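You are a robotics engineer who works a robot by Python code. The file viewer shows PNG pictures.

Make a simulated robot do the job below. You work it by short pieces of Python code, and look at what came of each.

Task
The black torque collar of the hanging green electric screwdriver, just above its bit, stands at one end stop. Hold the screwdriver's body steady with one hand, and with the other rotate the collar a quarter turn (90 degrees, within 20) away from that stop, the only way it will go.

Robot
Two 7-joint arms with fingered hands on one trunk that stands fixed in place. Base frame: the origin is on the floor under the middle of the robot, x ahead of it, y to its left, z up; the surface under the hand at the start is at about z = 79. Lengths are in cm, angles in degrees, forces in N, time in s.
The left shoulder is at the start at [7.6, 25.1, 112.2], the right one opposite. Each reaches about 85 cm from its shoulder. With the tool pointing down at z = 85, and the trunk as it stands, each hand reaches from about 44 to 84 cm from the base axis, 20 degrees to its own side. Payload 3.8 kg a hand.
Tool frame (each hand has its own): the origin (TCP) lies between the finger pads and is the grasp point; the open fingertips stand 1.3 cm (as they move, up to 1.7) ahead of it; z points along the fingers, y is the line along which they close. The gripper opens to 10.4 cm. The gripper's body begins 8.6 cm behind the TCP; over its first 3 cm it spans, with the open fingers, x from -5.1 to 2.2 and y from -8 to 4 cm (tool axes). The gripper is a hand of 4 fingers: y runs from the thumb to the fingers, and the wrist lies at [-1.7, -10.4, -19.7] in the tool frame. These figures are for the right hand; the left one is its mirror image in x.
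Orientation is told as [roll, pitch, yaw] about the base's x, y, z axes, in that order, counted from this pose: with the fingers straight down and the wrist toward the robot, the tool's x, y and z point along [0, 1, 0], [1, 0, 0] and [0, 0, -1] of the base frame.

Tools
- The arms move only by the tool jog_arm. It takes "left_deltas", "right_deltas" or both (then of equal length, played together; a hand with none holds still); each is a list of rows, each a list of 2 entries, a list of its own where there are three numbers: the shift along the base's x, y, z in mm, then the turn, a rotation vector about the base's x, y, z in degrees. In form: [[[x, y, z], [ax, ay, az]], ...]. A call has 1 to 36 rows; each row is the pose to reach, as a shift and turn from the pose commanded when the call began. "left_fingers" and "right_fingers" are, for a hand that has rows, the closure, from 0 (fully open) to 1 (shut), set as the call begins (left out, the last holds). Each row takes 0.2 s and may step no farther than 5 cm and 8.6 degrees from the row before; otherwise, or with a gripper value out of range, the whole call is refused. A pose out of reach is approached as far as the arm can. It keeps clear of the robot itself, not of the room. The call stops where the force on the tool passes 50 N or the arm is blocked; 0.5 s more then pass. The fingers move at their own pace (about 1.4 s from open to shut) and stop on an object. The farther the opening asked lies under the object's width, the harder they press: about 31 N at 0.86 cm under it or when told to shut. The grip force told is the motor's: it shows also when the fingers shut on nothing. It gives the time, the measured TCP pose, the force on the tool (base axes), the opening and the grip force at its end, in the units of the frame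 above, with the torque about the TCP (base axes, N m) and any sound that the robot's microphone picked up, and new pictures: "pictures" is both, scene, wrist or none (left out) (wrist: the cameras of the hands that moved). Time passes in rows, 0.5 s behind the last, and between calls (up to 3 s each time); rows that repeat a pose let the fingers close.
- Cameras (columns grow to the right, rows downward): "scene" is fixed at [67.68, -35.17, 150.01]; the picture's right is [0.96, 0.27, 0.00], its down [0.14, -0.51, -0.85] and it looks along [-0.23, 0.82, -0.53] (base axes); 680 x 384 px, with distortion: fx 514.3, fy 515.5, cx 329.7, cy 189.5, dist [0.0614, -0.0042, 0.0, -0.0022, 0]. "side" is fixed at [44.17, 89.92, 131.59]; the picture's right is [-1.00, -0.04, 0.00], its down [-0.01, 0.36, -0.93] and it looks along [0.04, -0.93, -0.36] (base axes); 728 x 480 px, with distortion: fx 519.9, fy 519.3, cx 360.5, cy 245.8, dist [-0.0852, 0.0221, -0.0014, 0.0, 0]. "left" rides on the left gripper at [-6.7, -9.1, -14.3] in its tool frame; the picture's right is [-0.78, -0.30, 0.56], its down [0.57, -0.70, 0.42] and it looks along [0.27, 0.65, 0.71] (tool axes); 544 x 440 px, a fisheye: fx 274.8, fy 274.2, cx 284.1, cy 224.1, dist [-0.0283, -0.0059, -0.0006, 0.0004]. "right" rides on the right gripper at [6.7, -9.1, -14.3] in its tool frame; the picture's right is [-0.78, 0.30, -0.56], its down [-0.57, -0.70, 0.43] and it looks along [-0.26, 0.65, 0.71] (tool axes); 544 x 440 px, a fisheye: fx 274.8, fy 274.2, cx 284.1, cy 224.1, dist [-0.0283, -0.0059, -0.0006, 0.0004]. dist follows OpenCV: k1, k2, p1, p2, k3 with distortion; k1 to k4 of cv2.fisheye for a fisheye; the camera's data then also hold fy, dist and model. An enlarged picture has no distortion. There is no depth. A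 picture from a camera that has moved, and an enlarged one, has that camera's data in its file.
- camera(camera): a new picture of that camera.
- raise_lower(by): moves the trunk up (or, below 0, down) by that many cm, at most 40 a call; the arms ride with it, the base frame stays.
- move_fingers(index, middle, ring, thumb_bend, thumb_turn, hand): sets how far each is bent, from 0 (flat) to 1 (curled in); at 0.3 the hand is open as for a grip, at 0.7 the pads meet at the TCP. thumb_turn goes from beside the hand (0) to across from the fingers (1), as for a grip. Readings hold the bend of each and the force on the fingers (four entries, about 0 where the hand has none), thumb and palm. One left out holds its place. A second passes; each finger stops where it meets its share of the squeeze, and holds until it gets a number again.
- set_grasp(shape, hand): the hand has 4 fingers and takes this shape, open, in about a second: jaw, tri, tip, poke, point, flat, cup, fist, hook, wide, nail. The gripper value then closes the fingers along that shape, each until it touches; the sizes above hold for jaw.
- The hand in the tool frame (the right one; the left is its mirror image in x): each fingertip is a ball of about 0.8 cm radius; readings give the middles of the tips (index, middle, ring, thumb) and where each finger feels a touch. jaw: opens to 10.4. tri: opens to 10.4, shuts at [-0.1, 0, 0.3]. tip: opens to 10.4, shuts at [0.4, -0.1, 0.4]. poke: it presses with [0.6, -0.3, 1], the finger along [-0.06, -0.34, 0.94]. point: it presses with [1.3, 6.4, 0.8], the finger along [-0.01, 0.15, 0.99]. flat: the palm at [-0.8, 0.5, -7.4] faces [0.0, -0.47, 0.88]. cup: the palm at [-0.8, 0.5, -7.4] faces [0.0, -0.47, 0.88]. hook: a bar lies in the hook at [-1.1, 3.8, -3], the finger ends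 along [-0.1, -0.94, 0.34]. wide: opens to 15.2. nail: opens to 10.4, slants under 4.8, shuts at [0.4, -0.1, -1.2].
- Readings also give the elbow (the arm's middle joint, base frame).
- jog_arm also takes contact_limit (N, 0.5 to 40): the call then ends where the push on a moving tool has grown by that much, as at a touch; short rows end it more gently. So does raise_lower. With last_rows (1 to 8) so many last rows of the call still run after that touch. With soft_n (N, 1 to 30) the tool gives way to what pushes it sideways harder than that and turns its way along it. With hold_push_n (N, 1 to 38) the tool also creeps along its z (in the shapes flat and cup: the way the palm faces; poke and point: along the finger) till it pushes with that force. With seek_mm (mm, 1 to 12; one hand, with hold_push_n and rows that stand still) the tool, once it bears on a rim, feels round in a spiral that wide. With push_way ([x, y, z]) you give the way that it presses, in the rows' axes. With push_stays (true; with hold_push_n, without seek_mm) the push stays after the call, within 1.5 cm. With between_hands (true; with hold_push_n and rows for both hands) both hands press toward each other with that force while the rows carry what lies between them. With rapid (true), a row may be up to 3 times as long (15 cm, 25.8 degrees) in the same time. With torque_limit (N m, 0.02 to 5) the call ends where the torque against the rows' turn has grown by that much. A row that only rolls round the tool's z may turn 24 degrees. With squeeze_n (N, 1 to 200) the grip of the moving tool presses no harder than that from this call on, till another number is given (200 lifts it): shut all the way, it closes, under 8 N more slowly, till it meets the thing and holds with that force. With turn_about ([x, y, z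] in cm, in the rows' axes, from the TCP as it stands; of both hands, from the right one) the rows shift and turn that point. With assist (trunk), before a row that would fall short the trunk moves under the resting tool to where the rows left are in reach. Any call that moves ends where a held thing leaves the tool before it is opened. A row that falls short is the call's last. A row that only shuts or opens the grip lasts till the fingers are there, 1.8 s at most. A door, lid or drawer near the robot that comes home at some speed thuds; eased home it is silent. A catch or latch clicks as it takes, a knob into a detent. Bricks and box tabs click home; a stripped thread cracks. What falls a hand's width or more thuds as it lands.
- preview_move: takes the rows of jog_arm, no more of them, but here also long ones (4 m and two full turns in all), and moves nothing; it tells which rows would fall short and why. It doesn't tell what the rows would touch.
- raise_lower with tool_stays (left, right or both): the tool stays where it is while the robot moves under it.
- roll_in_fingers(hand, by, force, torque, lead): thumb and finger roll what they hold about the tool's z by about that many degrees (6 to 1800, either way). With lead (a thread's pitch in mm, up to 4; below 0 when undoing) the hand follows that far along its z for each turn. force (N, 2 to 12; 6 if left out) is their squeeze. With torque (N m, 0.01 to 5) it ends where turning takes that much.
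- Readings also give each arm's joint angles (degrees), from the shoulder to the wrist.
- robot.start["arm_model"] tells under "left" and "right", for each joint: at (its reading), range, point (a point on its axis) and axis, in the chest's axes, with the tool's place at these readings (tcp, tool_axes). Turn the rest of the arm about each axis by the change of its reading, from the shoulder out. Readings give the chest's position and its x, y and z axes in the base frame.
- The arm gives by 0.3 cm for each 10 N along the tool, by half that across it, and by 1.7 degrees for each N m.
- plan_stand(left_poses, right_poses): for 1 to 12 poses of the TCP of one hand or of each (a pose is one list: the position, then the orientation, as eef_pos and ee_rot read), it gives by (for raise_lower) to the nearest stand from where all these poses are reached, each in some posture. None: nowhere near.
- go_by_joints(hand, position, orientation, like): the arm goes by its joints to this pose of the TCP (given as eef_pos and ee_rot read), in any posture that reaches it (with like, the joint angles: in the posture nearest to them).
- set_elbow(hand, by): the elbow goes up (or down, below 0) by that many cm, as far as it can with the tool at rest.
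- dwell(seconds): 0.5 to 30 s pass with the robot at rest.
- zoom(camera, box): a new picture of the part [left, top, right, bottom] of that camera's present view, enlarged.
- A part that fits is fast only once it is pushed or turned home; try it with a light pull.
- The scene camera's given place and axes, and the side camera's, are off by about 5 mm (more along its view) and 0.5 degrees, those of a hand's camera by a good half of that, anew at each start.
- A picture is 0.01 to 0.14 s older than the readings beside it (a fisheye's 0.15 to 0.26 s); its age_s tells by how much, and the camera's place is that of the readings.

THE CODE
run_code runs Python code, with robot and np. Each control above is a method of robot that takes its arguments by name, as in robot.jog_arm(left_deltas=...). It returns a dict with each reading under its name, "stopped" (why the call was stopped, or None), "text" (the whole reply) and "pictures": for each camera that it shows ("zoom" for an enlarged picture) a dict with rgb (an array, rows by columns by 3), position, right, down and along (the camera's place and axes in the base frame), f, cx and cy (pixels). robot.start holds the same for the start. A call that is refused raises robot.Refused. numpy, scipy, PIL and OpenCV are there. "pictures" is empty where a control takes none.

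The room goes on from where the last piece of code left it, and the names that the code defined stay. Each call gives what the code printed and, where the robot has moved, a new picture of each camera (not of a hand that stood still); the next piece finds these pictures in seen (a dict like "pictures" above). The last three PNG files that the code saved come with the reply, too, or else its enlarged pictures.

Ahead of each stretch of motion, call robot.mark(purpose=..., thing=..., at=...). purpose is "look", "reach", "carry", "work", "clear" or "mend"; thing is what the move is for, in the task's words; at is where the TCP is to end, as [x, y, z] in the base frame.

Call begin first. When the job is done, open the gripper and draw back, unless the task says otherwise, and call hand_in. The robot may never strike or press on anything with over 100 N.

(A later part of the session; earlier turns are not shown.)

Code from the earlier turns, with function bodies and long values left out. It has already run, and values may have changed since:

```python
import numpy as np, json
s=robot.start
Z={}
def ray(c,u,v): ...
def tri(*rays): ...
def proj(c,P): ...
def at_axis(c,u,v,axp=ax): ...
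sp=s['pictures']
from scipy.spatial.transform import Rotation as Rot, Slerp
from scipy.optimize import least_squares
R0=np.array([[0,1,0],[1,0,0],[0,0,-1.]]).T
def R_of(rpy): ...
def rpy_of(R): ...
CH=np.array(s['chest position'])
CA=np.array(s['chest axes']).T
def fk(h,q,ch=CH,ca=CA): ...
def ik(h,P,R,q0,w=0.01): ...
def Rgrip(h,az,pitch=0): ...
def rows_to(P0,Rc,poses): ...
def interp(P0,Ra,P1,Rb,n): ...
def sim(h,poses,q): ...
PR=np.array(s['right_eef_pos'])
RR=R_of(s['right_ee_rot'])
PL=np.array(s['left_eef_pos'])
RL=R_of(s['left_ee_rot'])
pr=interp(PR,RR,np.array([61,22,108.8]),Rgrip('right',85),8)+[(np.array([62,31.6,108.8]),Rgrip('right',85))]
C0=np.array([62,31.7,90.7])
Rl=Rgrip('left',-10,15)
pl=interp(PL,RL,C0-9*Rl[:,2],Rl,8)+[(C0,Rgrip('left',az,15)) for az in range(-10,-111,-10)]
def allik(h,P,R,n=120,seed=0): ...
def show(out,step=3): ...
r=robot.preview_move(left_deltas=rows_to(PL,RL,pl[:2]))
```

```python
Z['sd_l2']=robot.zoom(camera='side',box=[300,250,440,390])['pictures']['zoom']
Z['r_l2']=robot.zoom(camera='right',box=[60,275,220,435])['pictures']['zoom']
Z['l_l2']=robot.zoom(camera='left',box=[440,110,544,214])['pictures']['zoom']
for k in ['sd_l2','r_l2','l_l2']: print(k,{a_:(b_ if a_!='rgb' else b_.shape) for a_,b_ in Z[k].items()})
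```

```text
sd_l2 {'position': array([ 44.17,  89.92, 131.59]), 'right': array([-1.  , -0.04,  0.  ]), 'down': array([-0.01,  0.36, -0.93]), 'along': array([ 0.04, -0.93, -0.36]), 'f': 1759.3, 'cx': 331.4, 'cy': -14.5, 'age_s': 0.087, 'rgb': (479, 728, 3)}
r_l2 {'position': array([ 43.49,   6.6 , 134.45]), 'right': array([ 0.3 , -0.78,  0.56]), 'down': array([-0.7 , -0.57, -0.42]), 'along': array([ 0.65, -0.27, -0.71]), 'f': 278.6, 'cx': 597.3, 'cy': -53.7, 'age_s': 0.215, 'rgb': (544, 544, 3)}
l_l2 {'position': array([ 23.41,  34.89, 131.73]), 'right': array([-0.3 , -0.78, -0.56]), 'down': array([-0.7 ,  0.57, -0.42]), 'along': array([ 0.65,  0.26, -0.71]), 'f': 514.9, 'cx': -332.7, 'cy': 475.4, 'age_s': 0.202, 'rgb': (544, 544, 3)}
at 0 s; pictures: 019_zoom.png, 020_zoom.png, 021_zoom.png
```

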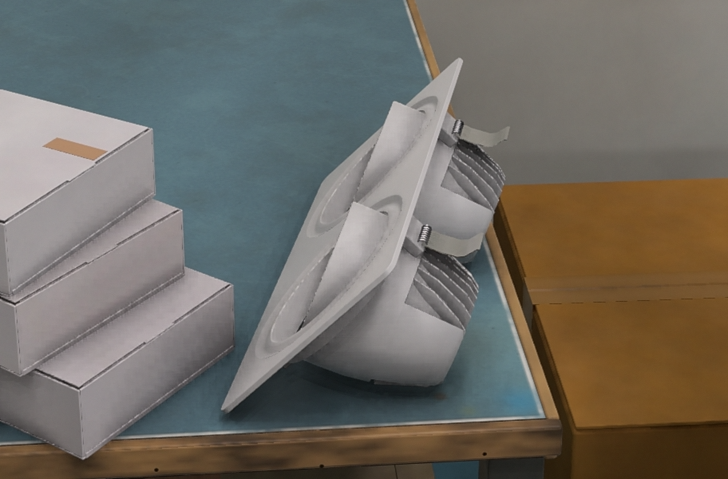

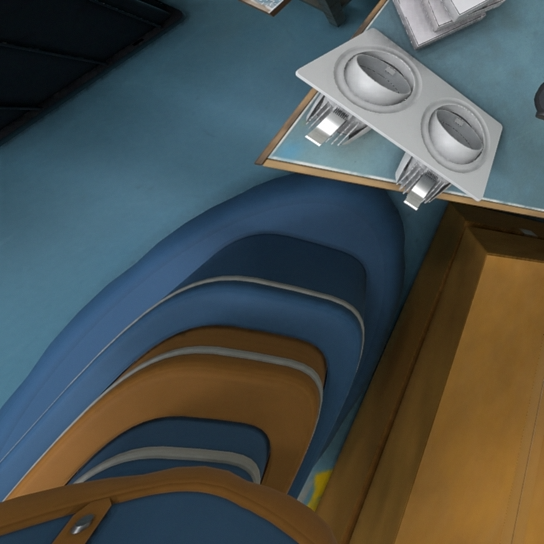

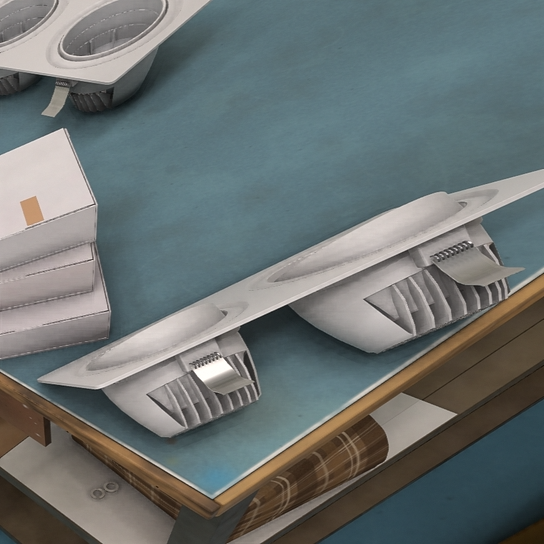

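```python
A,B,C=Z['sd_l2'],Z['r_l2'],Z['l_l2']
print('top near',tri(ray(A,389,272),ray(B,296,73),ray(C,99,388)))
print('top far',tri(ray(A,461,59),ray(B,480,200)))
print('bot near',tri(ray(A,223,409),ray(B,373,28),ray(C,39,380)))
print('table corner',tri(ray(A,560,420),ray(B,256,164),ray(C,217,510)))
def bez(P0,Ra,ctrl,P1,Rb,n,ease=True,rot_end=1.0):
    sl=Slerp([0,1],Rot.from_matrix([Ra,Rb]));out=[]
    pts=[np.array(P0,float)]+[np.array(c,float) for c in ctrl]+[np.array(P1,float)]
    for u in np.linspace(0,1,n+1)[1:]:
        t=(u*u*(3-2*u)*0.6+0.4*u) if ease else u
        q=pts[:]
        while len(q)>1: q=[q[i]*(1-t)+q[i+1]*t for i in range(len(q)-1)]
        out.append((q[0],sl(min(1,t/rot_end)).as_matrix()))
    return out
def steps(P0,Ra,poses):
    ps=[(P0,Ra)]+poses
    return max(np.linalg.norm(ps[i+1][0]-ps[i][0]) for i in range(len(poses))),max(np.degrees(Rot.from_matrix(ps[i+1][1]@ps[i][1].T).magnitude()) for i in range(len(poses)))
G=np.array([62,31.5,108.8])
for phi in (92,96,100):
  for pt in (0,5):
    Rg=Rgrip('right',phi,pt)
    pr=bez(PR,RR,[[60,10,114]],G-7*Rg[:,2],Rg,16)+interp(G-7*Rg[:,2],Rg,G+0.6*Rg[:,2],Rg,4)
    print(phi,pt,steps(PR,RR,pr),robot.preview_move(right_deltas=rows_to(PR,RR,pr))['text'])
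```

```text
top near (array([43.88, 16.  , 88.31]), [0.36, 0.22, 0.24])
top far (array([39.73, -9.23, 88.59]), [0.29, 0.29])
bot near (array([52.23, 14.58, 79.25]), [0.35, 0.18, 0.34])
table corner (array([35.01, 14.07, 78.74]), [0.43, 0.18, 0.39])
92 0 (np.float64(2.3374634659315285), np.float64(7.295501378077274)) every row is in reach
right fingertips at the last pose, as now bent (base frame): [[67.7, 32.6, 110.2], [67.8, 32.7, 107.9], [67.7, 32.3, 105.5], [55.8, 32.0, 109.0]]
92 5 (np.float64(2.3193009308244488), np.float64(6.890832417754827)) every row is in reach
right fingertips at the last pose, as now bent (base frame): [[67.7, 32.7, 110.1], [67.8, 32.6, 107.8], [67.7, 32.0, 105.5], [55.8, 32.0, 109.0]]
96 0 (np.float64(2.353953092306162), np.float64(7.306492616060715)) every row is in reach
right fingertips at the last pose, as now bent (base frame): [[67.6, 33.0, 110.2], [67.7, 33.1, 107.9], [67.6, 32.7, 105.5], [55.8, 31.5, 109.0]]
96 5 (np.float64(2.3358557611501998), np.float64(6.902825506165395)) every row is in reach
right fingertips at the last pose, as now bent (base frame): [[67.6, 33.1, 110.1], [67.7, 33.0, 107.8], [67.7, 32.4, 105.5], [55.8, 31.5, 109.0]]
100 0 (np.float64(2.3735295314763265), np.float64(7.3287040010649)) every row is in reach
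right fingertips at the last pose, as now bent (base frame): [[67.5, 33.4, 110.2], [67.6, 33.5, 107.9], [67.5, 33.1, 105.5], [55.8, 31.1, 109.0]]
100 5 (np.float64(2.3555078523717685), np.float64(6.9270532539968634)) every row is in reach
right fingertips at the last pose, as now bent (base frame): [[67.5, 33.5, 110.1], [67.6, 33.4, 107.8], [67.6, 32.8, 105.5], [55.8, 31.1, 109.0]]
at 0 s; pictures: scene, side
```

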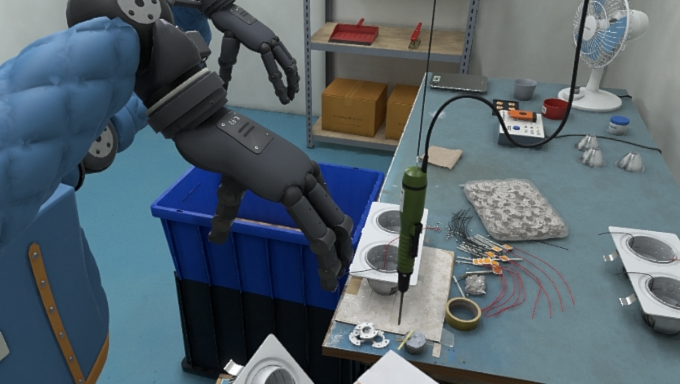

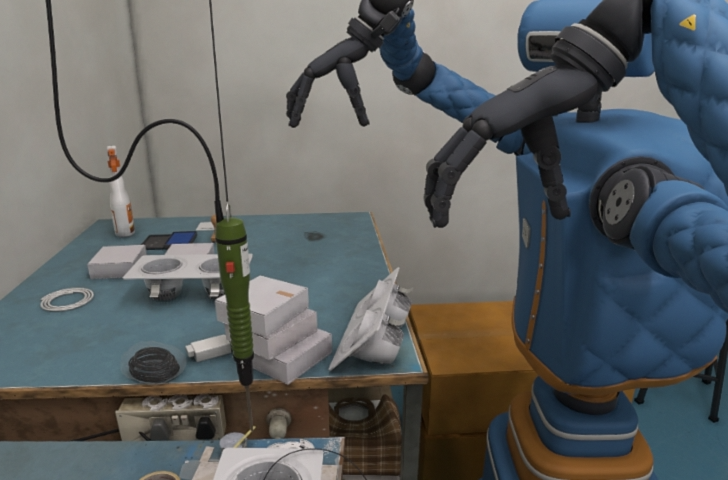

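```python
def hand_spheres(h,P,R):
    pts=[([1.2,5.9,.3],1),([-1.1,6,.4],1),([-3.6,6,0],1.2),([0,-6,.1],1),([1.2,6.2,-4],1.3),([-3.8,6.2,-4],1.3),([1.2,3.5,-8],1.4),([-3.7,3.5,-8],1.4),([0,-5.5,-6],1.4),([0,-4,-10],2.3),([-2.8,-2,-10],2.3),([-1.5,-6,-14],3.8),([-1.7,-10.4,-19.7],5),([6.7,-9.1,-14.3],2.5)]
    m=np.array([-1,1,1]) if h=='left' else np.ones(3)
    return [(P+R@(np.array(p)*m),r) for p,r in pts]
def clear(h,poses):
    dS=[];dz=[]
    for P,R in poses:
        sp_=hand_spheres(h,P,R)
        dS.append(min(np.hypot(c[0]-62,c[1]-31.7)-r-(2.2 if c[2]>94 else 1.3) for c,r in sp_))
        dz.append(min(c[2]-r for c,r in sp_))
    return np.round(dS,1),np.round(dz,1)
def hh(pl_,pr_):
    return np.round([min(np.linalg.norm(c1-c2)-r1-r2 for c1,r1 in hand_spheres('left',*l) for c2,r2 in hand_spheres('right',*r)) for l,r in zip(pl_,pr_)],1)
Rg=Rgrip('right',95,0)
for th0,pit in ((-10,18),(-15,18),(-5,18),(-10,25)):
    Rl=Rgrip('left',th0,pit)
    pl=bez(PL,RL,[[52,46,112],[52,36,98]],C0-7*Rl[:,2],Rl,18)
    pr=bez(PR,RR,[[60,10,114]],G-7*Rg[:,2],Rg,18)
    print(steps(PL,RL,pl))
    pl+=[pl[-1]]*2; pr+=interp(*pr[-1],G,Rg,2)
    pl+=interp(*pl[-1],C0,Rl,2)+[(C0,Rgrip('left',th0-d,pit)) for d in np.linspace(0,96,13)[1:]]
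    pr+=[pr[-1]]*(len(pl)-len(pr))
    print(th0,pit,robot.preview_move(left_deltas=rows_to(PL,RL,pl),right_deltas=rows_to(PR,RR,pr))['text'])
    print(clear('left',pl),hh(pl,pr))
print(clear('right',pr))
```

```text
(np.float64(2.740819160634953), np.float64(7.4449076528081495))
-10 18 every row is in reach
left fingertips at the last pose, as now bent (base frame): [[67.4, 29.3, 91.9], [67.7, 29.8, 89.6], [68.0, 30.9, 87.5], [56.1, 33.1, 90.7]]
right fingertips at the last pose, as now bent (base frame): [[67.7, 32.3, 110.2], [67.8, 32.4, 107.9], [67.7, 32.0, 105.5], [55.8, 31.0, 109.0]]
(array([20.3, 18.9, 17.4, 15.8, 14.2, 12.9, 11.8, 10.8,  9.9,  9.1,  8.3,
        7.6,  7. ,  6.5,  6. ,  5.7,  5.4,  6.1,  6.1,  6.1,  4.2,  3.6,
        3.6,  3.6,  3.6,  3.6,  3.6,  3.6,  3.6,  3.6,  3.6,  3.6,  3.6,
        3.6]), array([115.6, 114.8, 113.7, 112.3, 110.6, 108.8, 106.8, 104.7, 102.6,
       100.5,  98.4,  96.2,  94.2,  92.4,  91. ,  89.8,  88.9,  88.2,
        88.2,  88.2,  87.2,  86.1,  86.1,  86.1,  86.1,  86.1,  86.1,
        86.1,  86.1,  86.1,  86.1,  86.1,  86.1,  86.1])) [29.7 29.6 29.6 29.5 29.5 29.4 29.1 26.9 24.2 21.6 19.1 16.9 15.1 13.7
 12.8 12.2 11.8 11.6 11.3 11.3  8.6  6.4  7.7  7.9  7.8  7.9  8.2  8.6
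  9.1  9.7 10.3 10.   9.8  9.7]
(np.float64(2.7412840596095926), np.float64(7.209601825163182))
-15 18 every row is in reach
left fingertips at the last pose, as now bent (base frame): [[67.2, 28.8, 91.9], [67.5, 29.3, 89.6], [67.9, 30.4, 87.5], [56.3, 33.6, 90.7]]
right fingertips at the last pose, as now bent (base frame): [[67.7, 32.3, 110.2], [67.8, 32.4, 107.9], [67.7, 32.0, 105.5], [55.8, 31.0, 109.0]]
(array([20.3, 18.9, 17.4, 15.7, 14.2, 12.8, 11.6, 10.6,  9.7,  8.9,  8.1,
        7.4,  6.8,  6.3,  5.9,  5.6,  5.4,  6.1,  6.1,  6.1,  4.2,  3.6,
        3.6,  3.6,  3.6,  3.6,  3.6,  3.6,  3.6,  3.6,  3.6,  3.6,  3.6,
        3.6]), array([115.6, 114.8, 113.7, 112.3, 110.7, 108.8, 106.8, 104.8, 102.7,
       100.6,  98.4,  96.2,  94.2,  92.4,  90.9,  89.7,  88.9,  88.2,
        88.2,  88.2,  87.2,  86.1,  86.1,  86.1,  86.1,  86.1,  86.1,
        86.1,  86.1,  86.1,  86.1,  86.1,  86.1,  86.1])) [29.8 29.7 29.7 29.7 29.7 29.6 29.5 27.4 24.9 22.3 19.9 17.8 16.1 14.7
 13.7 13.  12.6 12.3 11.6 11.8  9.5  7.4  7.9  7.8  7.9  8.1  8.4  8.9
  9.4 10.1 10.1  9.9  9.8  9.5]
(np.float64(2.740888479612924), np.float64(7.687168148557474))
-5 18 every row is in reach
left fingertips at the last pose, as now bent (base frame): [[67.6, 29.8, 91.9], [67.8, 30.3, 89.6], [68.0, 31.4, 87.5], [56.0, 32.5, 90.7]]
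right fingertips at the last pose, as now bent (base frame): [[67.7, 32.3, 110.2], [67.8, 32.4, 107.9], [67.7, 32.0, 105.5], [55.8, 31.0, 109.0]]
(array([20.3, 18.9, 17.4, 15.8, 14.3, 13. , 11.9, 11. , 10.1,  9.3,  8.5,
        7.8,  7.2,  6.6,  6.1,  5.7,  5.4,  6.1,  6.1,  6.1,  4.2,  3.6,
        3.6,  3.6,  3.6,  3.6,  3.6,  3.6,  3.6,  3.6,  3.6,  3.6,  3.6,
        3.6]), array([115.6, 114.8, 113.6, 112.2, 110.6, 108.7, 106.7, 104.6, 102.5,
       100.4,  98.5,  96.3,  94.3,  92.5,  91. ,  89.8,  88.9,  88.2,
        88.2,  88.2,  87.2,  86.1,  86.1,  86.1,  86.1,  86.1,  86.1,
        86.1,  86.1,  86.1,  86.1,  86.1,  86.1,  86.1])) [29.7 29.6 29.5 29.4 29.3 29.1 28.8 26.3 23.5 20.8 18.2 15.9 14.1 12.7
 11.8 11.3 11.1 11.  11.1  9.6  7.4  5.3  7.   8.   7.9  7.9  8.   8.3
  8.8  9.3  9.9 10.2  9.9  9.8]
(np.float64(2.7377796091130384), np.float64(7.16367972855392))
-10 25 every row is in reach
left fingertips at the last pose, as now bent (base frame): [[67.4, 29.1, 91.8], [67.7, 30.0, 89.7], [68.1, 31.3, 87.6], [56.1, 33.1, 90.7]]
right fingertips at the last pose, as now bent (base frame): [[67.7, 32.3, 110.2], [67.8, 32.4, 107.9], [67.7, 32.0, 105.5], [55.8, 31.0, 109.0]]
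(array([20.3, 18.9, 17.4, 15.8, 14.2, 12.9, 11.8, 10.8,  9.9,  9. ,  8.2,
        7.5,  6.8,  6.3,  5.8,  5.4,  5.1,  4.9,  4.9,  4.9,  4.1,  3.7,
        3.7,  3.7,  3.7,  3.7,  3.7,  3.7,  3.7,  3.7,  3.7,  3.7,  3.7,
        3.7]), array([115.6, 114.9, 113.7, 112.4, 110.7, 108.9, 106.9, 104.9, 102.8,
       100.8,  98.7,  96.6,  94.7,  93. ,  91.6,  90.6,  89.7,  89.2,
        89.2,  89.2,  87.7,  86.2,  86.2,  86.2,  86.2,  86.2,  86.2,
        86.2,  86.2,  86.2,  86.2,  86.2,  86.2,  86.2])) [29.7 29.5 29.3 29.2 29.  28.8 28.4 26.1 23.4 20.6 18.  15.6 13.6 12.1
 10.9 10.1  9.7  9.4  9.2  9.3  6.8  4.7  5.8  6.3  6.2  6.2  6.4  6.8
  7.2  7.8  8.5  9.2  9.1  8.7]
(array([26.3, 26.1, 25.1, 23.9, 22.5, 21.1, 19.5, 17.9, 16.3, 14.6, 13.1,
       11.5, 10.2,  8.9,  7.8,  7. ,  6.3,  5.9,  3.6,  2.6,  2.6,  2.6,
        2.6,  2.6,  2.6,  2.6,  2.6,  2.6,  2.6,  2.6,  2.6,  2.6,  2.6,
        2.6]), array([118.3, 117.7, 116.9, 115.9, 114.9, 113.8, 112.6, 111.5, 110.4,
       109.3, 108.3, 107.4, 106.5, 105.8, 105.2, 104.7, 103.3, 102.1,
       102.1, 102.1, 102.1, 102.1, 102.1, 102.1, 102.1, 102.1, 102.1,
       102.1, 102.1, 102.1, 102.1, 102.1, 102.1, 102.1]))
at 0 s; pictures: scene, side
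```

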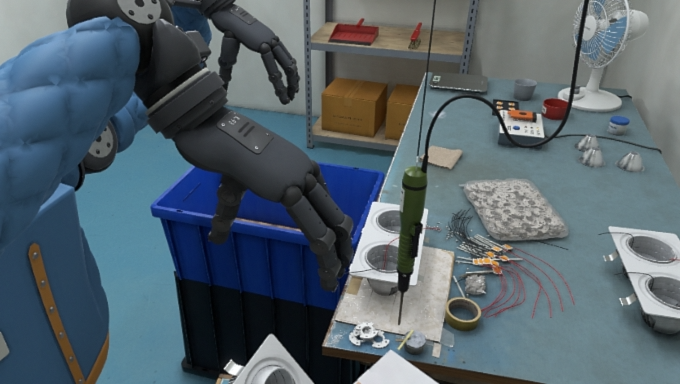

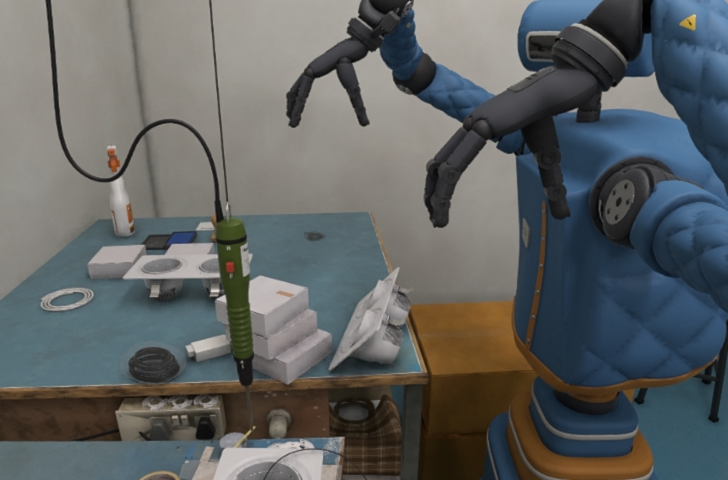

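```python
TH0,PIT=-12,20
Rl=Rgrip('left',TH0,PIT); Rg=Rgrip('right',95,0)
preL=C0-7*Rl[:,2]; preR=G-7*Rg[:,2]
robot.mark(purpose='reach',thing="screwdriver's body (right hand) and torque collar (left hand)",at=[float(x) for x in preR])
r=robot.set_grasp(shape='tip',hand='left');print(r['left_fingertips'],r['left_bend'],r['left_opening'])
pl=bez(PL,RL,[[52,46,112],[52,36,98]],preL,Rl,18)
pr=bez(PR,RR,[[60,10,114]],preR,Rg,18)
pv=robot.preview_move(left_deltas=rows_to(PL,RL,pl),right_deltas=rows_to(PR,RR,pr));print(pv['text'])
assert 'every row is in reach' in pv['text']
r=robot.jog_arm(left_deltas=rows_to(PL,RL,pl),right_deltas=rows_to(PR,RR,pr),left_fingers=0.4,right_fingers=0.2)
print(r['text'])
cmdL=pl[-1];cmdR=pr[-1]
print(cmdL[0],rpy_of(cmdL[1]),cmdR[0],rpy_of(cmdR[1]))
```

```text
[[-1.21, 5.85, 0.31], [1.1, -0.27, -4.1], [2.99, -0.72, -4.88], [-0.02, -6.04, 0.14]] [0.32, 0.9, 0.92, 0.3, 0.98] 9.82
every row is in reach
left fingertips at the last pose, as now bent (base frame): [[57.4, 38.4, 94.2], [51.3, 33.5, 93.6], [49.9, 33.4, 92.1], [54.4, 27.0, 93.1]]
right fingertips at the last pose, as now bent (base frame): [[68.3, 25.3, 110.2], [68.4, 25.4, 107.9], [68.3, 25.0, 105.5], [56.5, 24.1, 109.0]]
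t: 5.8
left_eef_pos: [55.56, 32.94, 93.15]
left_ee_rot: [-69.7, -0.2, 78.0]
left_force: [-1.3, -1.0, 0.2]
left_ft_torque: [-0.01, -0.01, -0.04]
left_opening: 6.3
left_finger_force: 0.1
left_shape: tip
left_bend: [0.47, 0.93, 0.95, 0.45, 0.99]
left_finger forces: [0.0, 0.1, 0.0, 0.0, 0.0, 0.0]
left_fingertips: [[-0.96, 3.8, 0.35], [1.06, -0.33, -4.52], [3.03, -0.68, -5.5], [0.03, -3.96, 0.28]]
left_joint angles: [11.2, 26.0, -11.3, 133.4, -25.4, -75.7, 122.9]
left_elbow: [11.89, 38.71, 83.38]
right_eef_pos: [62.59, 24.5, 108.95]
right_ee_rot: [89.9, 0.2, 4.9]
right_force: [0.1, 0.5, -0.6]
right_ft_torque: [0.01, 0.01, 0.0]
right_opening: 8.51
right_finger_force: 0.1
right_shape: jaw
right_bend: [0.38, 0.38, 0.38, 0.37, 0.98]
right_finger forces: [0.0, 0.1, 0.1, 0.2, 0.1, 0.0]
right_fingertips: [[1.1, 4.85, 0.41], [-1.07, 4.88, 0.42], [-3.3, 4.91, -0.05], [0.07, -4.94, 0.37]]
right_joint angles: [76.0, -3.2, -63.0, 69.5, -138.5, 16.7, -74.6]
right_elbow: [37.51, -20.68, 100.92]
left joints allow a turn about the tool's z of: [150.0, -70.0]
right joints allow a turn about the tool's z of: [80.0, -60.0]
trunk travel left (down, up): [-27.5, 48.1]
chest position: [6.08, 0.13, 112.38]
chest axes: [[0.9881, -0.0001, -0.1541], [0.0, 1.0, -0.0011], [0.1541, 0.0011, 0.9881]]
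[55.57 33.07 93.09] [-70.   0.  78.] [ 62.61  24.53 108.8 ] [90. -0.  5.]
at 6 s; pictures: scene, right, left, side
```

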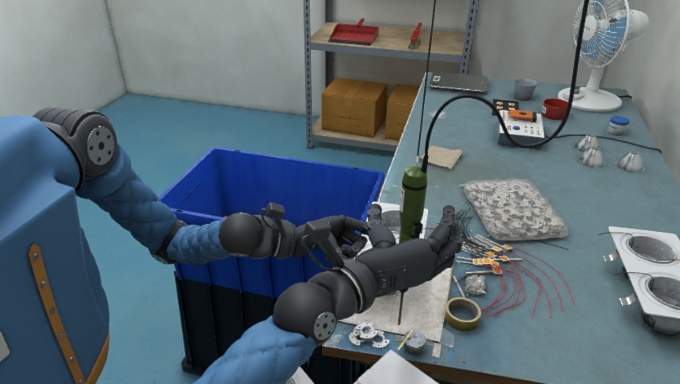

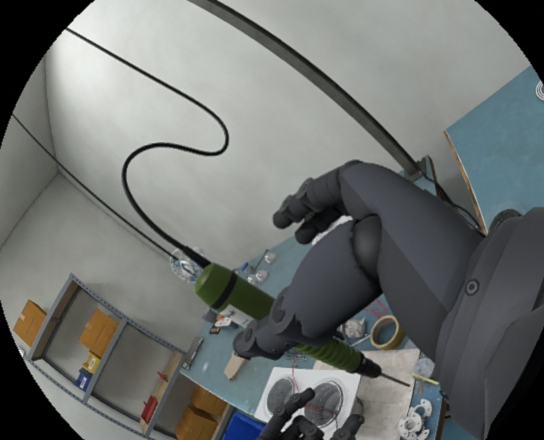

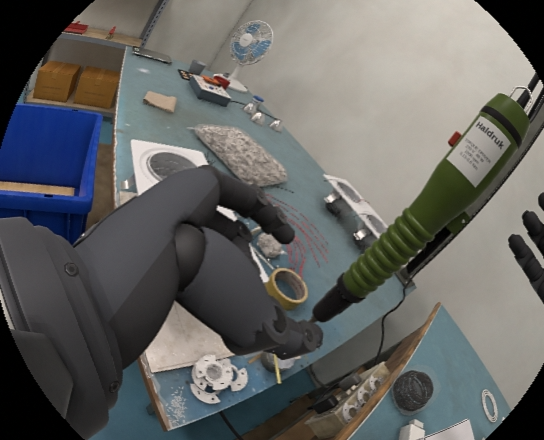

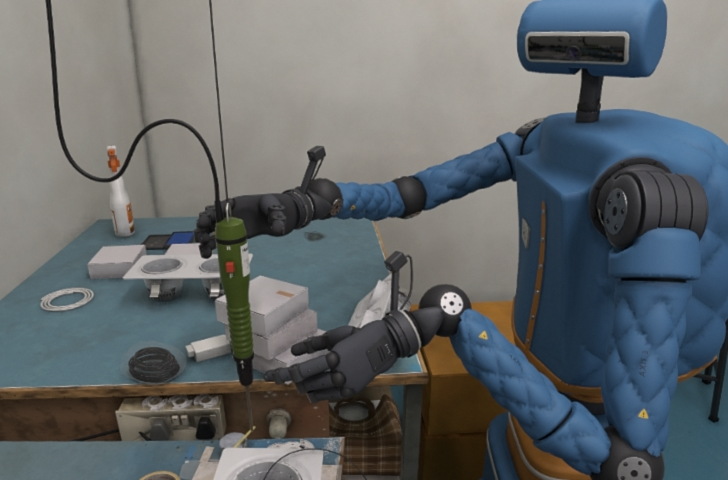

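```python
S1=dict(seen)
Z['l2']=robot.zoom(camera='left',box=[290,220,420,350])['pictures']['zoom']
Z['l2t']=robot.zoom(camera='left',box=[410,80,540,210])['pictures']['zoom']
Z['r2']=robot.zoom(camera='right',box=[180,230,420,420])['pictures']['zoom']
for k in ['l2','l2t','r2']: print(k,{a_:(b_ if a_!='rgb' else b_.shape) for a_,b_ in Z[k].items()})
```

```text
l2 {'position': array([ 42.79,  26.34, 104.3 ]), 'right': array([ 0.71, -0.46,  0.54]), 'down': array([ 0.05, -0.73, -0.69]), 'along': array([ 0.7 ,  0.52, -0.49]), 'f': 942.9, 'cx': -20.6, 'cy': 17.4, 'age_s': 0.198, 'rgb': (544, 544, 3)}
l2t {'position': array([ 42.79,  26.34, 104.3 ]), 'right': array([ 0.71, -0.46,  0.54]), 'down': array([ 0.05, -0.73, -0.69]), 'along': array([ 0.7 ,  0.52, -0.49]), 'f': 418.5, 'cx': -208.3, 'cy': 495.7, 'age_s': 0.198, 'rgb': (544, 544, 3)}
r2 {'position': array([ 54.72,   9.51, 115.7 ]), 'right': array([ 0.34, -0.53, -0.77]), 'down': array([-0.74,  0.36, -0.57]), 'along': array([ 0.58,  0.77, -0.27]), 'f': 447.6, 'cx': 227.6, 'cy': 38.7, 'age_s': 0.211, 'rgb': (544, 544, 3)}
at 6 s; pictures: 038_zoom.png, 039_zoom.png, 040_zoom.png
```

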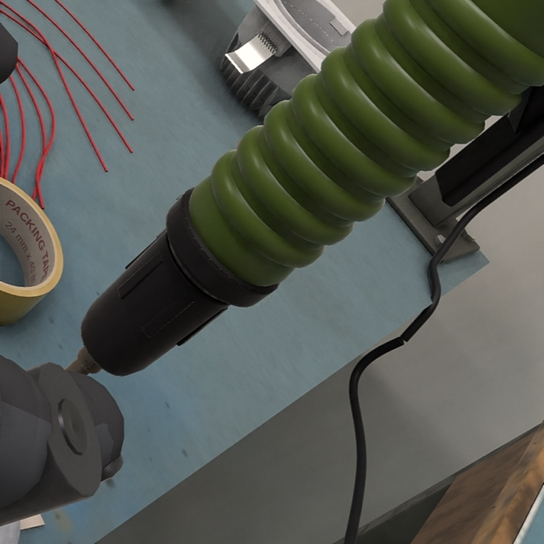

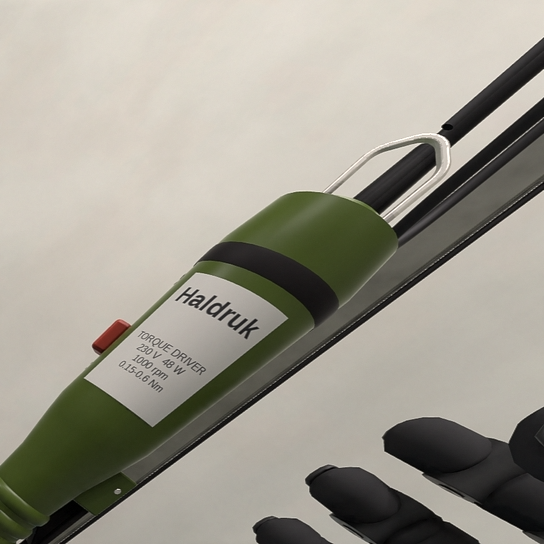

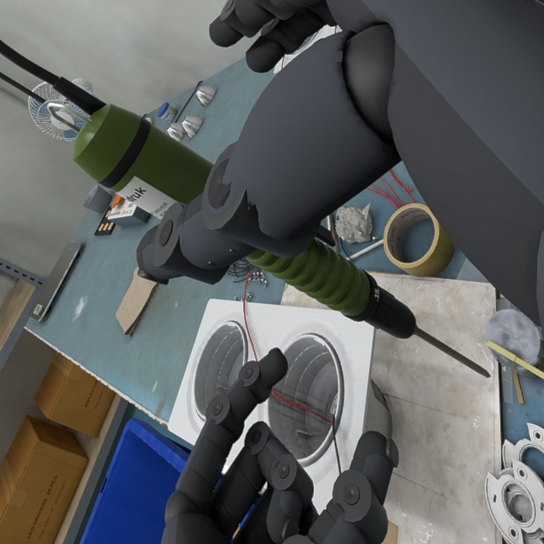

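```python
def mid_az(c,p1,p2):
    o,d1=ray(c,*p1);_,d2=ray(c,*p2)
    a1=np.arctan2(d1[1],d1[0]);a2=np.arctan2(d2[1],d2[0]);m=(a1+a2)/2
    return o[:2],np.array([np.cos(m),np.sin(m)]),abs(a1-a2)/2
def inter(*ls):
    A=np.zeros((2,2));b=np.zeros(2)
    for o,d,_ in ls:
        M=np.eye(2)-np.outer(d,d);A+=M;b+=M@o
    p=np.linalg.solve(A,b)
    return p,[round(float(d[0]*(p-o)[1]-d[1]*(p-o)[0]),2) for o,d,_ in ls],[round(float(np.linalg.norm(p-o)*np.sin(h)),2) for o,d,h in ls]
lc=mid_az(Z['l2'],(101,296),(157,359)); rc=mid_az(Z['r2'],(406,305),(390,333))
sdc=mid_az(Z['sd_col'],(303,300),(443,290)); scc=mid_az(Z['sc_col'],(280,240),(389,245))
print('collar',inter(lc,rc),inter(lc,rc,sdc,scc))
lt=mid_az(Z['l2t'],(200,259),(318,326)); rt=mid_az(Z['r2'],(148,120),(111,190))
sdt=mid_az(Z['sd_body'],(290,140),(411,130)); sct=mid_az(Z['sc_body'],(301,75),(379,80))
print('top',inter(lt,rt),inter(lt,rt,sdt,sct))
axn=inter(lc,rc)[0]
for u,v in [(81,328),(115,376),(101,296),(157,359),(165,230),(228,308),(167,218),(245,307),(190,189),(278,286)]: print('L',u,v,at_axis(Z['l2'],u,v,axn))
for u,v in [(416,318),(405,338),(380,289),(365,319),(489,375)]: print('R',u,v,at_axis(Z['r2'],u,v,axn))
for u,v in [(290,193),(398,240),(225,240),(338,303),(200,259),(318,326),(124,319),(92,346),(137,480),(95,515)]: print('Lt',u,v,at_axis(Z['l2t'],u,v,axn))
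```

```text
collar (array([61.65, 30.99]), [0.0, 0.0], [0.96, 0.93]) (array([62.02, 31.22]), [0.14, -0.28, -0.12, 0.12], [0.98, 0.94, 1.0, 0.99])
top (array([61.81, 31.05]), [-0.0, -0.0], [1.86, 1.84]) (array([62.19, 31.28]), [0.13, -0.29, -0.07, 0.18], [1.9, 1.87, 1.89, 1.86])
L 81 328 (np.float64(88.78), np.float64(0.71))
L 115 376 (np.float64(88.69), np.float64(-0.66))
L 101 296 (np.float64(89.9), np.float64(0.96))
L 157 359 (np.float64(90.02), np.float64(-0.96))
L 165 230 (np.float64(92.52), np.float64(1.09))
L 228 308 (np.float64(92.44), np.float64(-1.06))
L 167 218 (np.float64(92.79), np.float64(1.25))
L 245 307 (np.float64(92.81), np.float64(-1.26))
L 190 189 (np.float64(93.75), np.float64(1.38))
L 278 286 (np.float64(93.78), np.float64(-1.34))
R 416 318 (np.float64(89.24), np.float64(-0.58))
R 405 338 (np.float64(89.56), np.float64(0.74))
R 380 289 (np.float64(92.73), np.float64(-0.92))
R 365 319 (np.float64(92.98), np.float64(0.96))
R 489 375 (np.float64(81.55), np.float64(0.08))
Lt 290 193 (np.float64(112.11), np.float64(1.46))
Lt 398 240 (np.float64(112.18), np.float64(-1.34))
Lt 225 240 (np.float64(110.55), np.float64(1.76))
Lt 338 303 (np.float64(110.52), np.float64(-1.66))
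Lt 200 259 (np.float64(109.88), np.float64(1.86))
Lt 318 326 (np.float64(109.87), np.float64(-1.82))
Lt 124 319 (np.float64(107.54), np.float64(2.16))
Lt 92 346 (np.float64(106.38), np.float64(2.26))
Lt 137 480 (np.float64(103.93), np.float64(-2.2))
Lt 95 515 (np.float64(102.16), np.float64(-2.3))
at 6 s; pictures: none, as the robot has not moved
```

```python
G=np.array([62.05,30.95,108.9])
robot.mark(purpose='reach',thing="screwdriver's body",at=[float(x) for x in G])
pr=bez(cmdR[0],cmdR[1],[],G,Rg,6)
r=robot.jog_arm(right_deltas=rows_to(cmdR[0],cmdR[1],pr));cmdR=pr[-1]
def brief(r,hs=('left','right')):
    print('stopped',r['stopped'],'t',r['t'],[l for l in r['text'].split('\n') if any(w in l.lower() for w in ('sound','click','heard','touch','short','thud'))])
    for h in hs:
        print(h,{k:r.get(h+'_'+k) for k in ('eef_pos','ee_rot','force','ft_torque','opening','finger_force','finger forces','fingertips','joint angles','elbow')})
brief(r,('right',))
assert r['stopped'] is None and np.linalg.norm(np.array(r['right_eef_pos'])-G)<0.5
r=robot.jog_arm(right_deltas=[[[0,0,0],[0,0,0]]],right_fingers=1.0,squeeze_n=25)
print(r['text'])
```

```text
stopped None t 7.4 []
right {'eef_pos': [61.81, 30.97, 109.11], 'ee_rot': [89.9, 0.2, 4.9], 'force': [-0.1, -0.4, 0.8], 'ft_torque': [-0.01, 0.0, 0.01], 'opening': 8.51, 'finger_force': 0.1, 'finger forces': [0.0, 0.0, 0.0, 0.0, 0.0, 0.0], 'fingertips': [[1.1, 4.85, 0.41], [-1.07, 4.88, 0.42], [-3.3, 4.91, -0.05], [0.07, -4.94, 0.37]], 'joint angles': [80.9, -13.5, -68.2, 55.9, -146.5, 11.8, -63.3], 'elbow': [37.04, -15.17, 104.0]}
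t: 10.1
left_eef_pos: [55.51, 32.96, 93.14]
left_ee_rot: [-69.7, -0.2, 78.0]
left_force: [0.0, -0.3, 0.0]
left_mean force: [-0.05, 0.01, 0.12]
left_ft_torque: [-0.01, -0.01, 0.0]
left_opening: 6.3
left_finger_force: 0.1
left_shape: tip
left_bend: [0.47, 0.93, 0.95, 0.45, 0.99]
left_finger forces: [0.0, 0.0, 0.1, 0.0, 0.1, 0.0]
left_fingertips: [[-0.96, 3.8, 0.35], [1.06, -0.33, -4.52], [3.03, -0.68, -5.5], [0.03, -3.96, 0.28]]
left_joint angles: [11.1, 26.0, -11.3, 133.4, -25.5, -75.6, 122.9]
left_elbow: [11.7, 38.65, 83.17]
right_eef_pos: [61.82, 30.93, 109.1]
right_ee_rot: [89.9, 0.2, 4.9]
right_force: [0.1, -0.9, 1.2]
right_mean force: [-0.01, -0.04, -0.07]
right_ft_torque: [0.0, 0.0, 0.01]
right_opening: 3.27
right_finger_force: 4.4
right_shape: jaw
right_bend: [0.62, 0.61, 0.62, 0.56, 1.0]
right_finger forces: [1.0, 0.2, 0.2, 0.1, 1.2, 0.1]
right_fingertips: [[0.77, 1.9, 0.39], [-1.08, 1.85, 0.34], [-3.14, 1.94, 0.04], [0.04, -3.26, 0.23]]
right_touch: [[0.87, 1.2, 0.24], -, -, [0.02, -2.45, 0.39]]
right_joint angles: [80.8, -13.5, -68.1, 56.0, -146.6, 11.9, -63.4]
right_elbow: [37.04, -15.17, 104.0]
right joints allow a turn about the tool's z of: [60.0, -40.0]
trunk travel left (down, up): [-27.5, 48.1]
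chest position: [6.06, 0.16, 112.43]
chest axes: [[0.9881, -0.0002, -0.1536], [0.0, 1.0, -0.0014], [0.1536, 0.0013, 0.9881]]
at 10 s; pictures: scene, right, side
```

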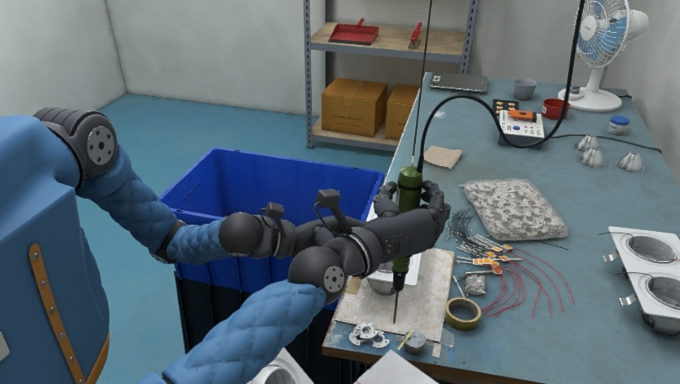

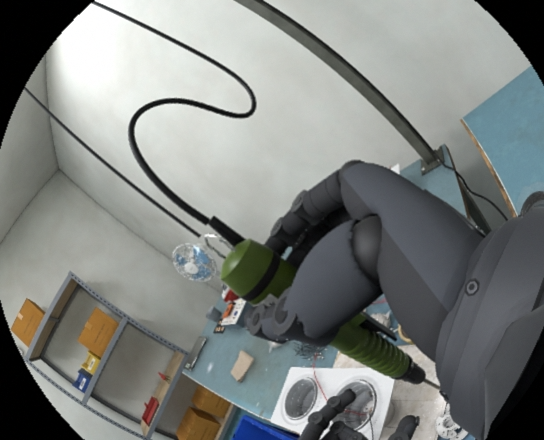

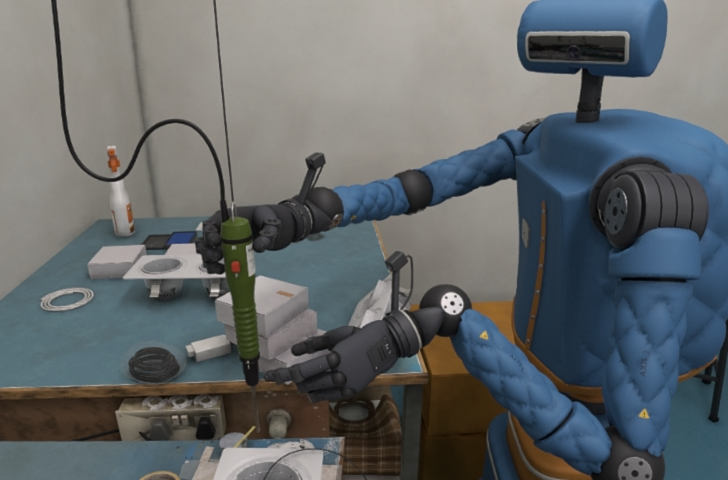

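```python
r=robot.camera(camera='left');print(r['text'])
Z['sd3']=robot.zoom(camera='side',box=[180,190,320,430])['pictures']['zoom']
Z['l3']=robot.zoom(camera='left',box=[290,220,420,350])['pictures']['zoom']
Z['l3t']=robot.zoom(camera='left',box=[410,80,540,210])['pictures']['zoom']
```

```text
taken
at 11 s; pictures: 045_zoom.png, 046_zoom.png, 047_zoom.png
```

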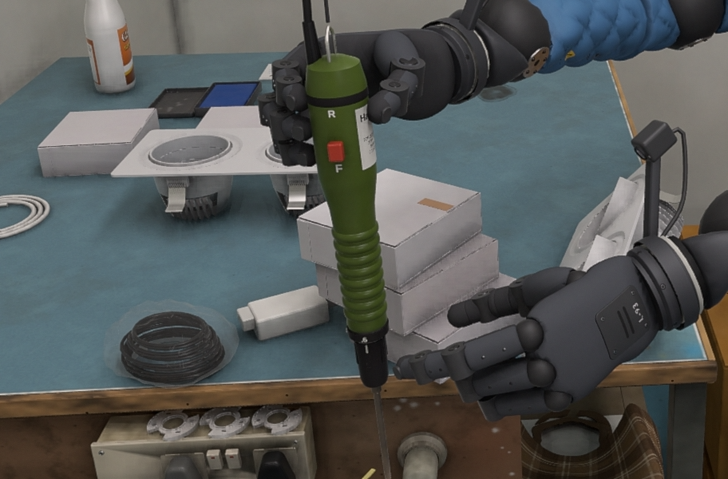

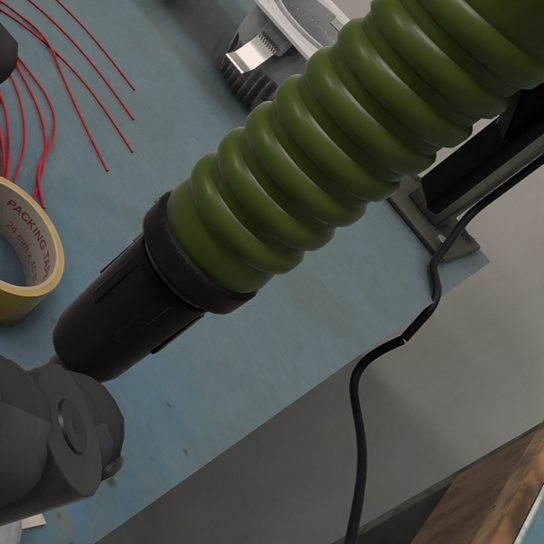

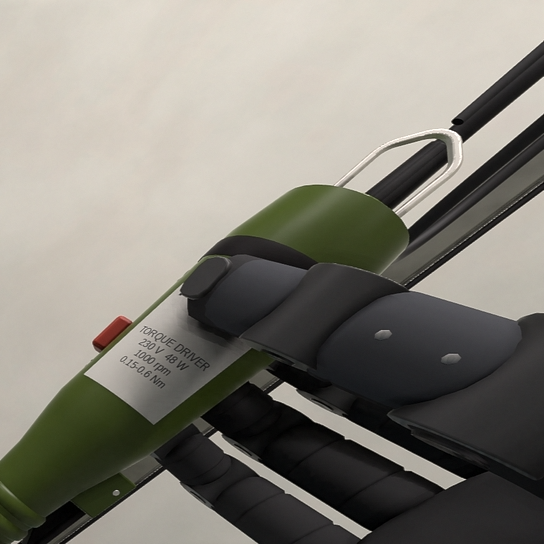

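```python
r=robot.dwell(seconds=0.5);brief(r,('right',));print(r.get('right_touch'))
Z['l3']=robot.zoom(camera='left',box=[290,220,420,350])['pictures']['zoom']
Z['sd_col3']=robot.zoom(camera='side',box=[215,345,285,395])['pictures']['zoom']
Z['sc_col3']=robot.zoom(camera='scene',box=[370,258,430,300])['pictures']['zoom']
```

```text
stopped None t 11.2 ['right_touch: [[0.87, 1.43, 0.29], [-1.09, 1.3, 0.29], [-3.14, 1.28, 0.13], [0.07, -2.33, 0.26]]']
right {'eef_pos': [61.82, 30.93, 109.1], 'ee_rot': [89.9, 0.2, 4.9], 'force': [0.4, -0.9, 0.9], 'ft_torque': [0.01, -0.01, 0.03], 'opening': 2.46, 'finger_force': 24.9, 'finger forces': [13.7, 7.8, 3.3, 0.0, 24.8, 0.0], 'fingertips': [[0.82, 1.82, 0.39], [-1.06, 1.79, 0.43], [-3.07, 1.82, -0.02], [-0.01, -2.88, 0.29]], 'joint angles': [80.8, -13.5, -68.1, 56.0, -146.6, 11.9, -63.4], 'elbow': [37.04, -15.17, 104.0]}
[[0.87, 1.43, 0.29], [-1.09, 1.3, 0.29], [-3.14, 1.28, 0.13], [0.07, -2.33, 0.26]]
at 11 s; pictures: scene, right, side, 049_zoom.png, 050_zoom.png, 051_zoom.png
```

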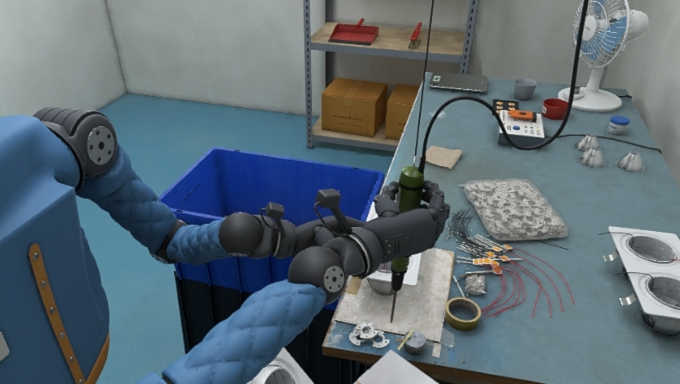

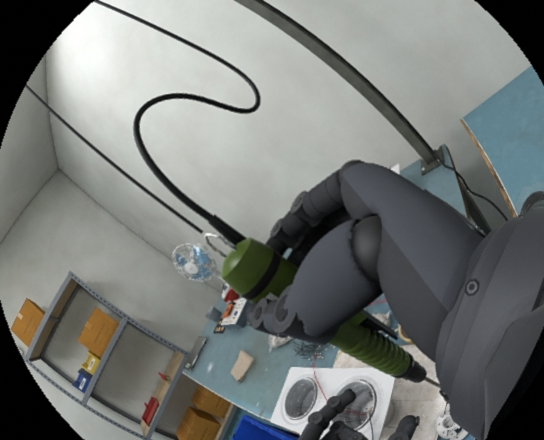

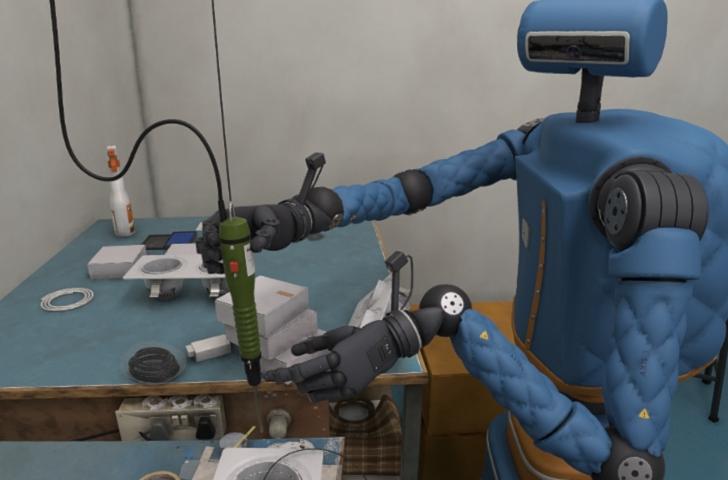

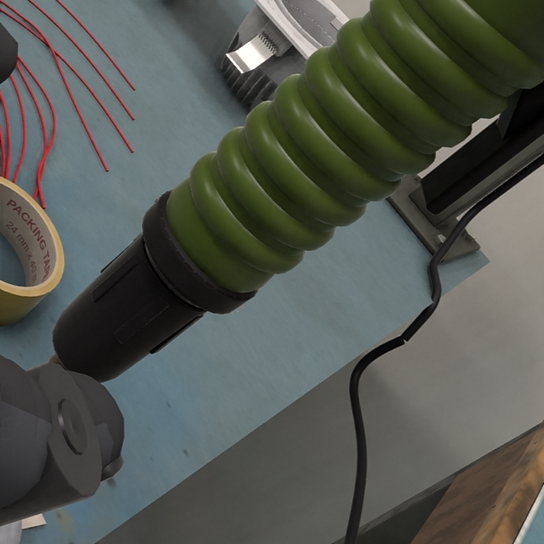

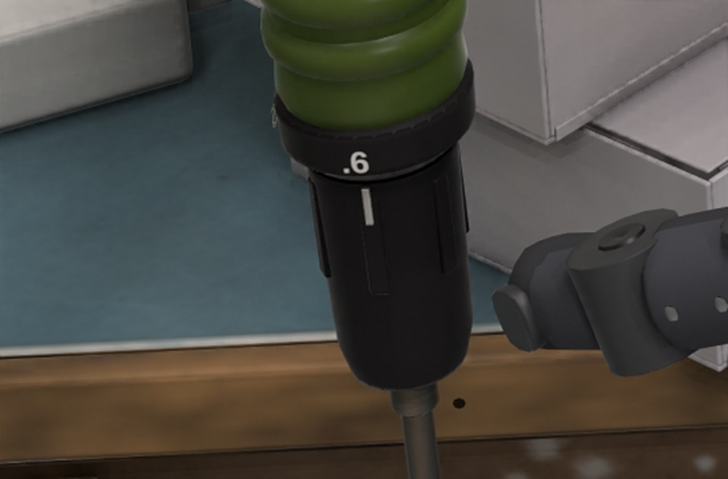

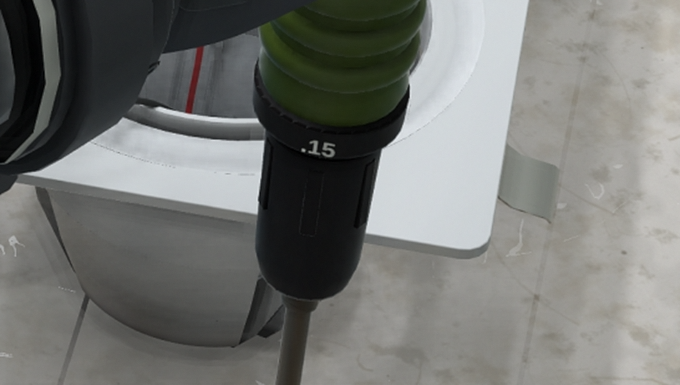

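```python
Z['sd_top3']=robot.zoom(camera='side',box=[195,200,275,290])['pictures']['zoom']
Z['sc_top3']=robot.zoom(camera='scene',box=[380,155,440,215])['pictures']['zoom']
Z['r3']=robot.zoom(camera='right',box=[205,225,445,405])['pictures']['zoom']
lc=mid_az(Z['l3'],(74,303),(132,366))
sdc=mid_az(Z['sd_col3'],(330,300),(470,290)); scc=mid_az(Z['sc_col3'],(257,235),(365,245))
print('collar',inter(lc,sdc),inter(lc,scc),inter(lc,sdc,scc))
```

```text
collar (array([61.06, 31.15]), [0.0, 0.0], [0.97, 1.0]) (array([61.04, 31.15]), [-0.0, 0.0], [0.97, 0.99]) (array([61.05, 31.15]), [0.0, -0.01, -0.01], [0.97, 1.0, 0.99])
at 11 s; pictures: 053_zoom.png, 054_zoom.png, 055_zoom.png
```

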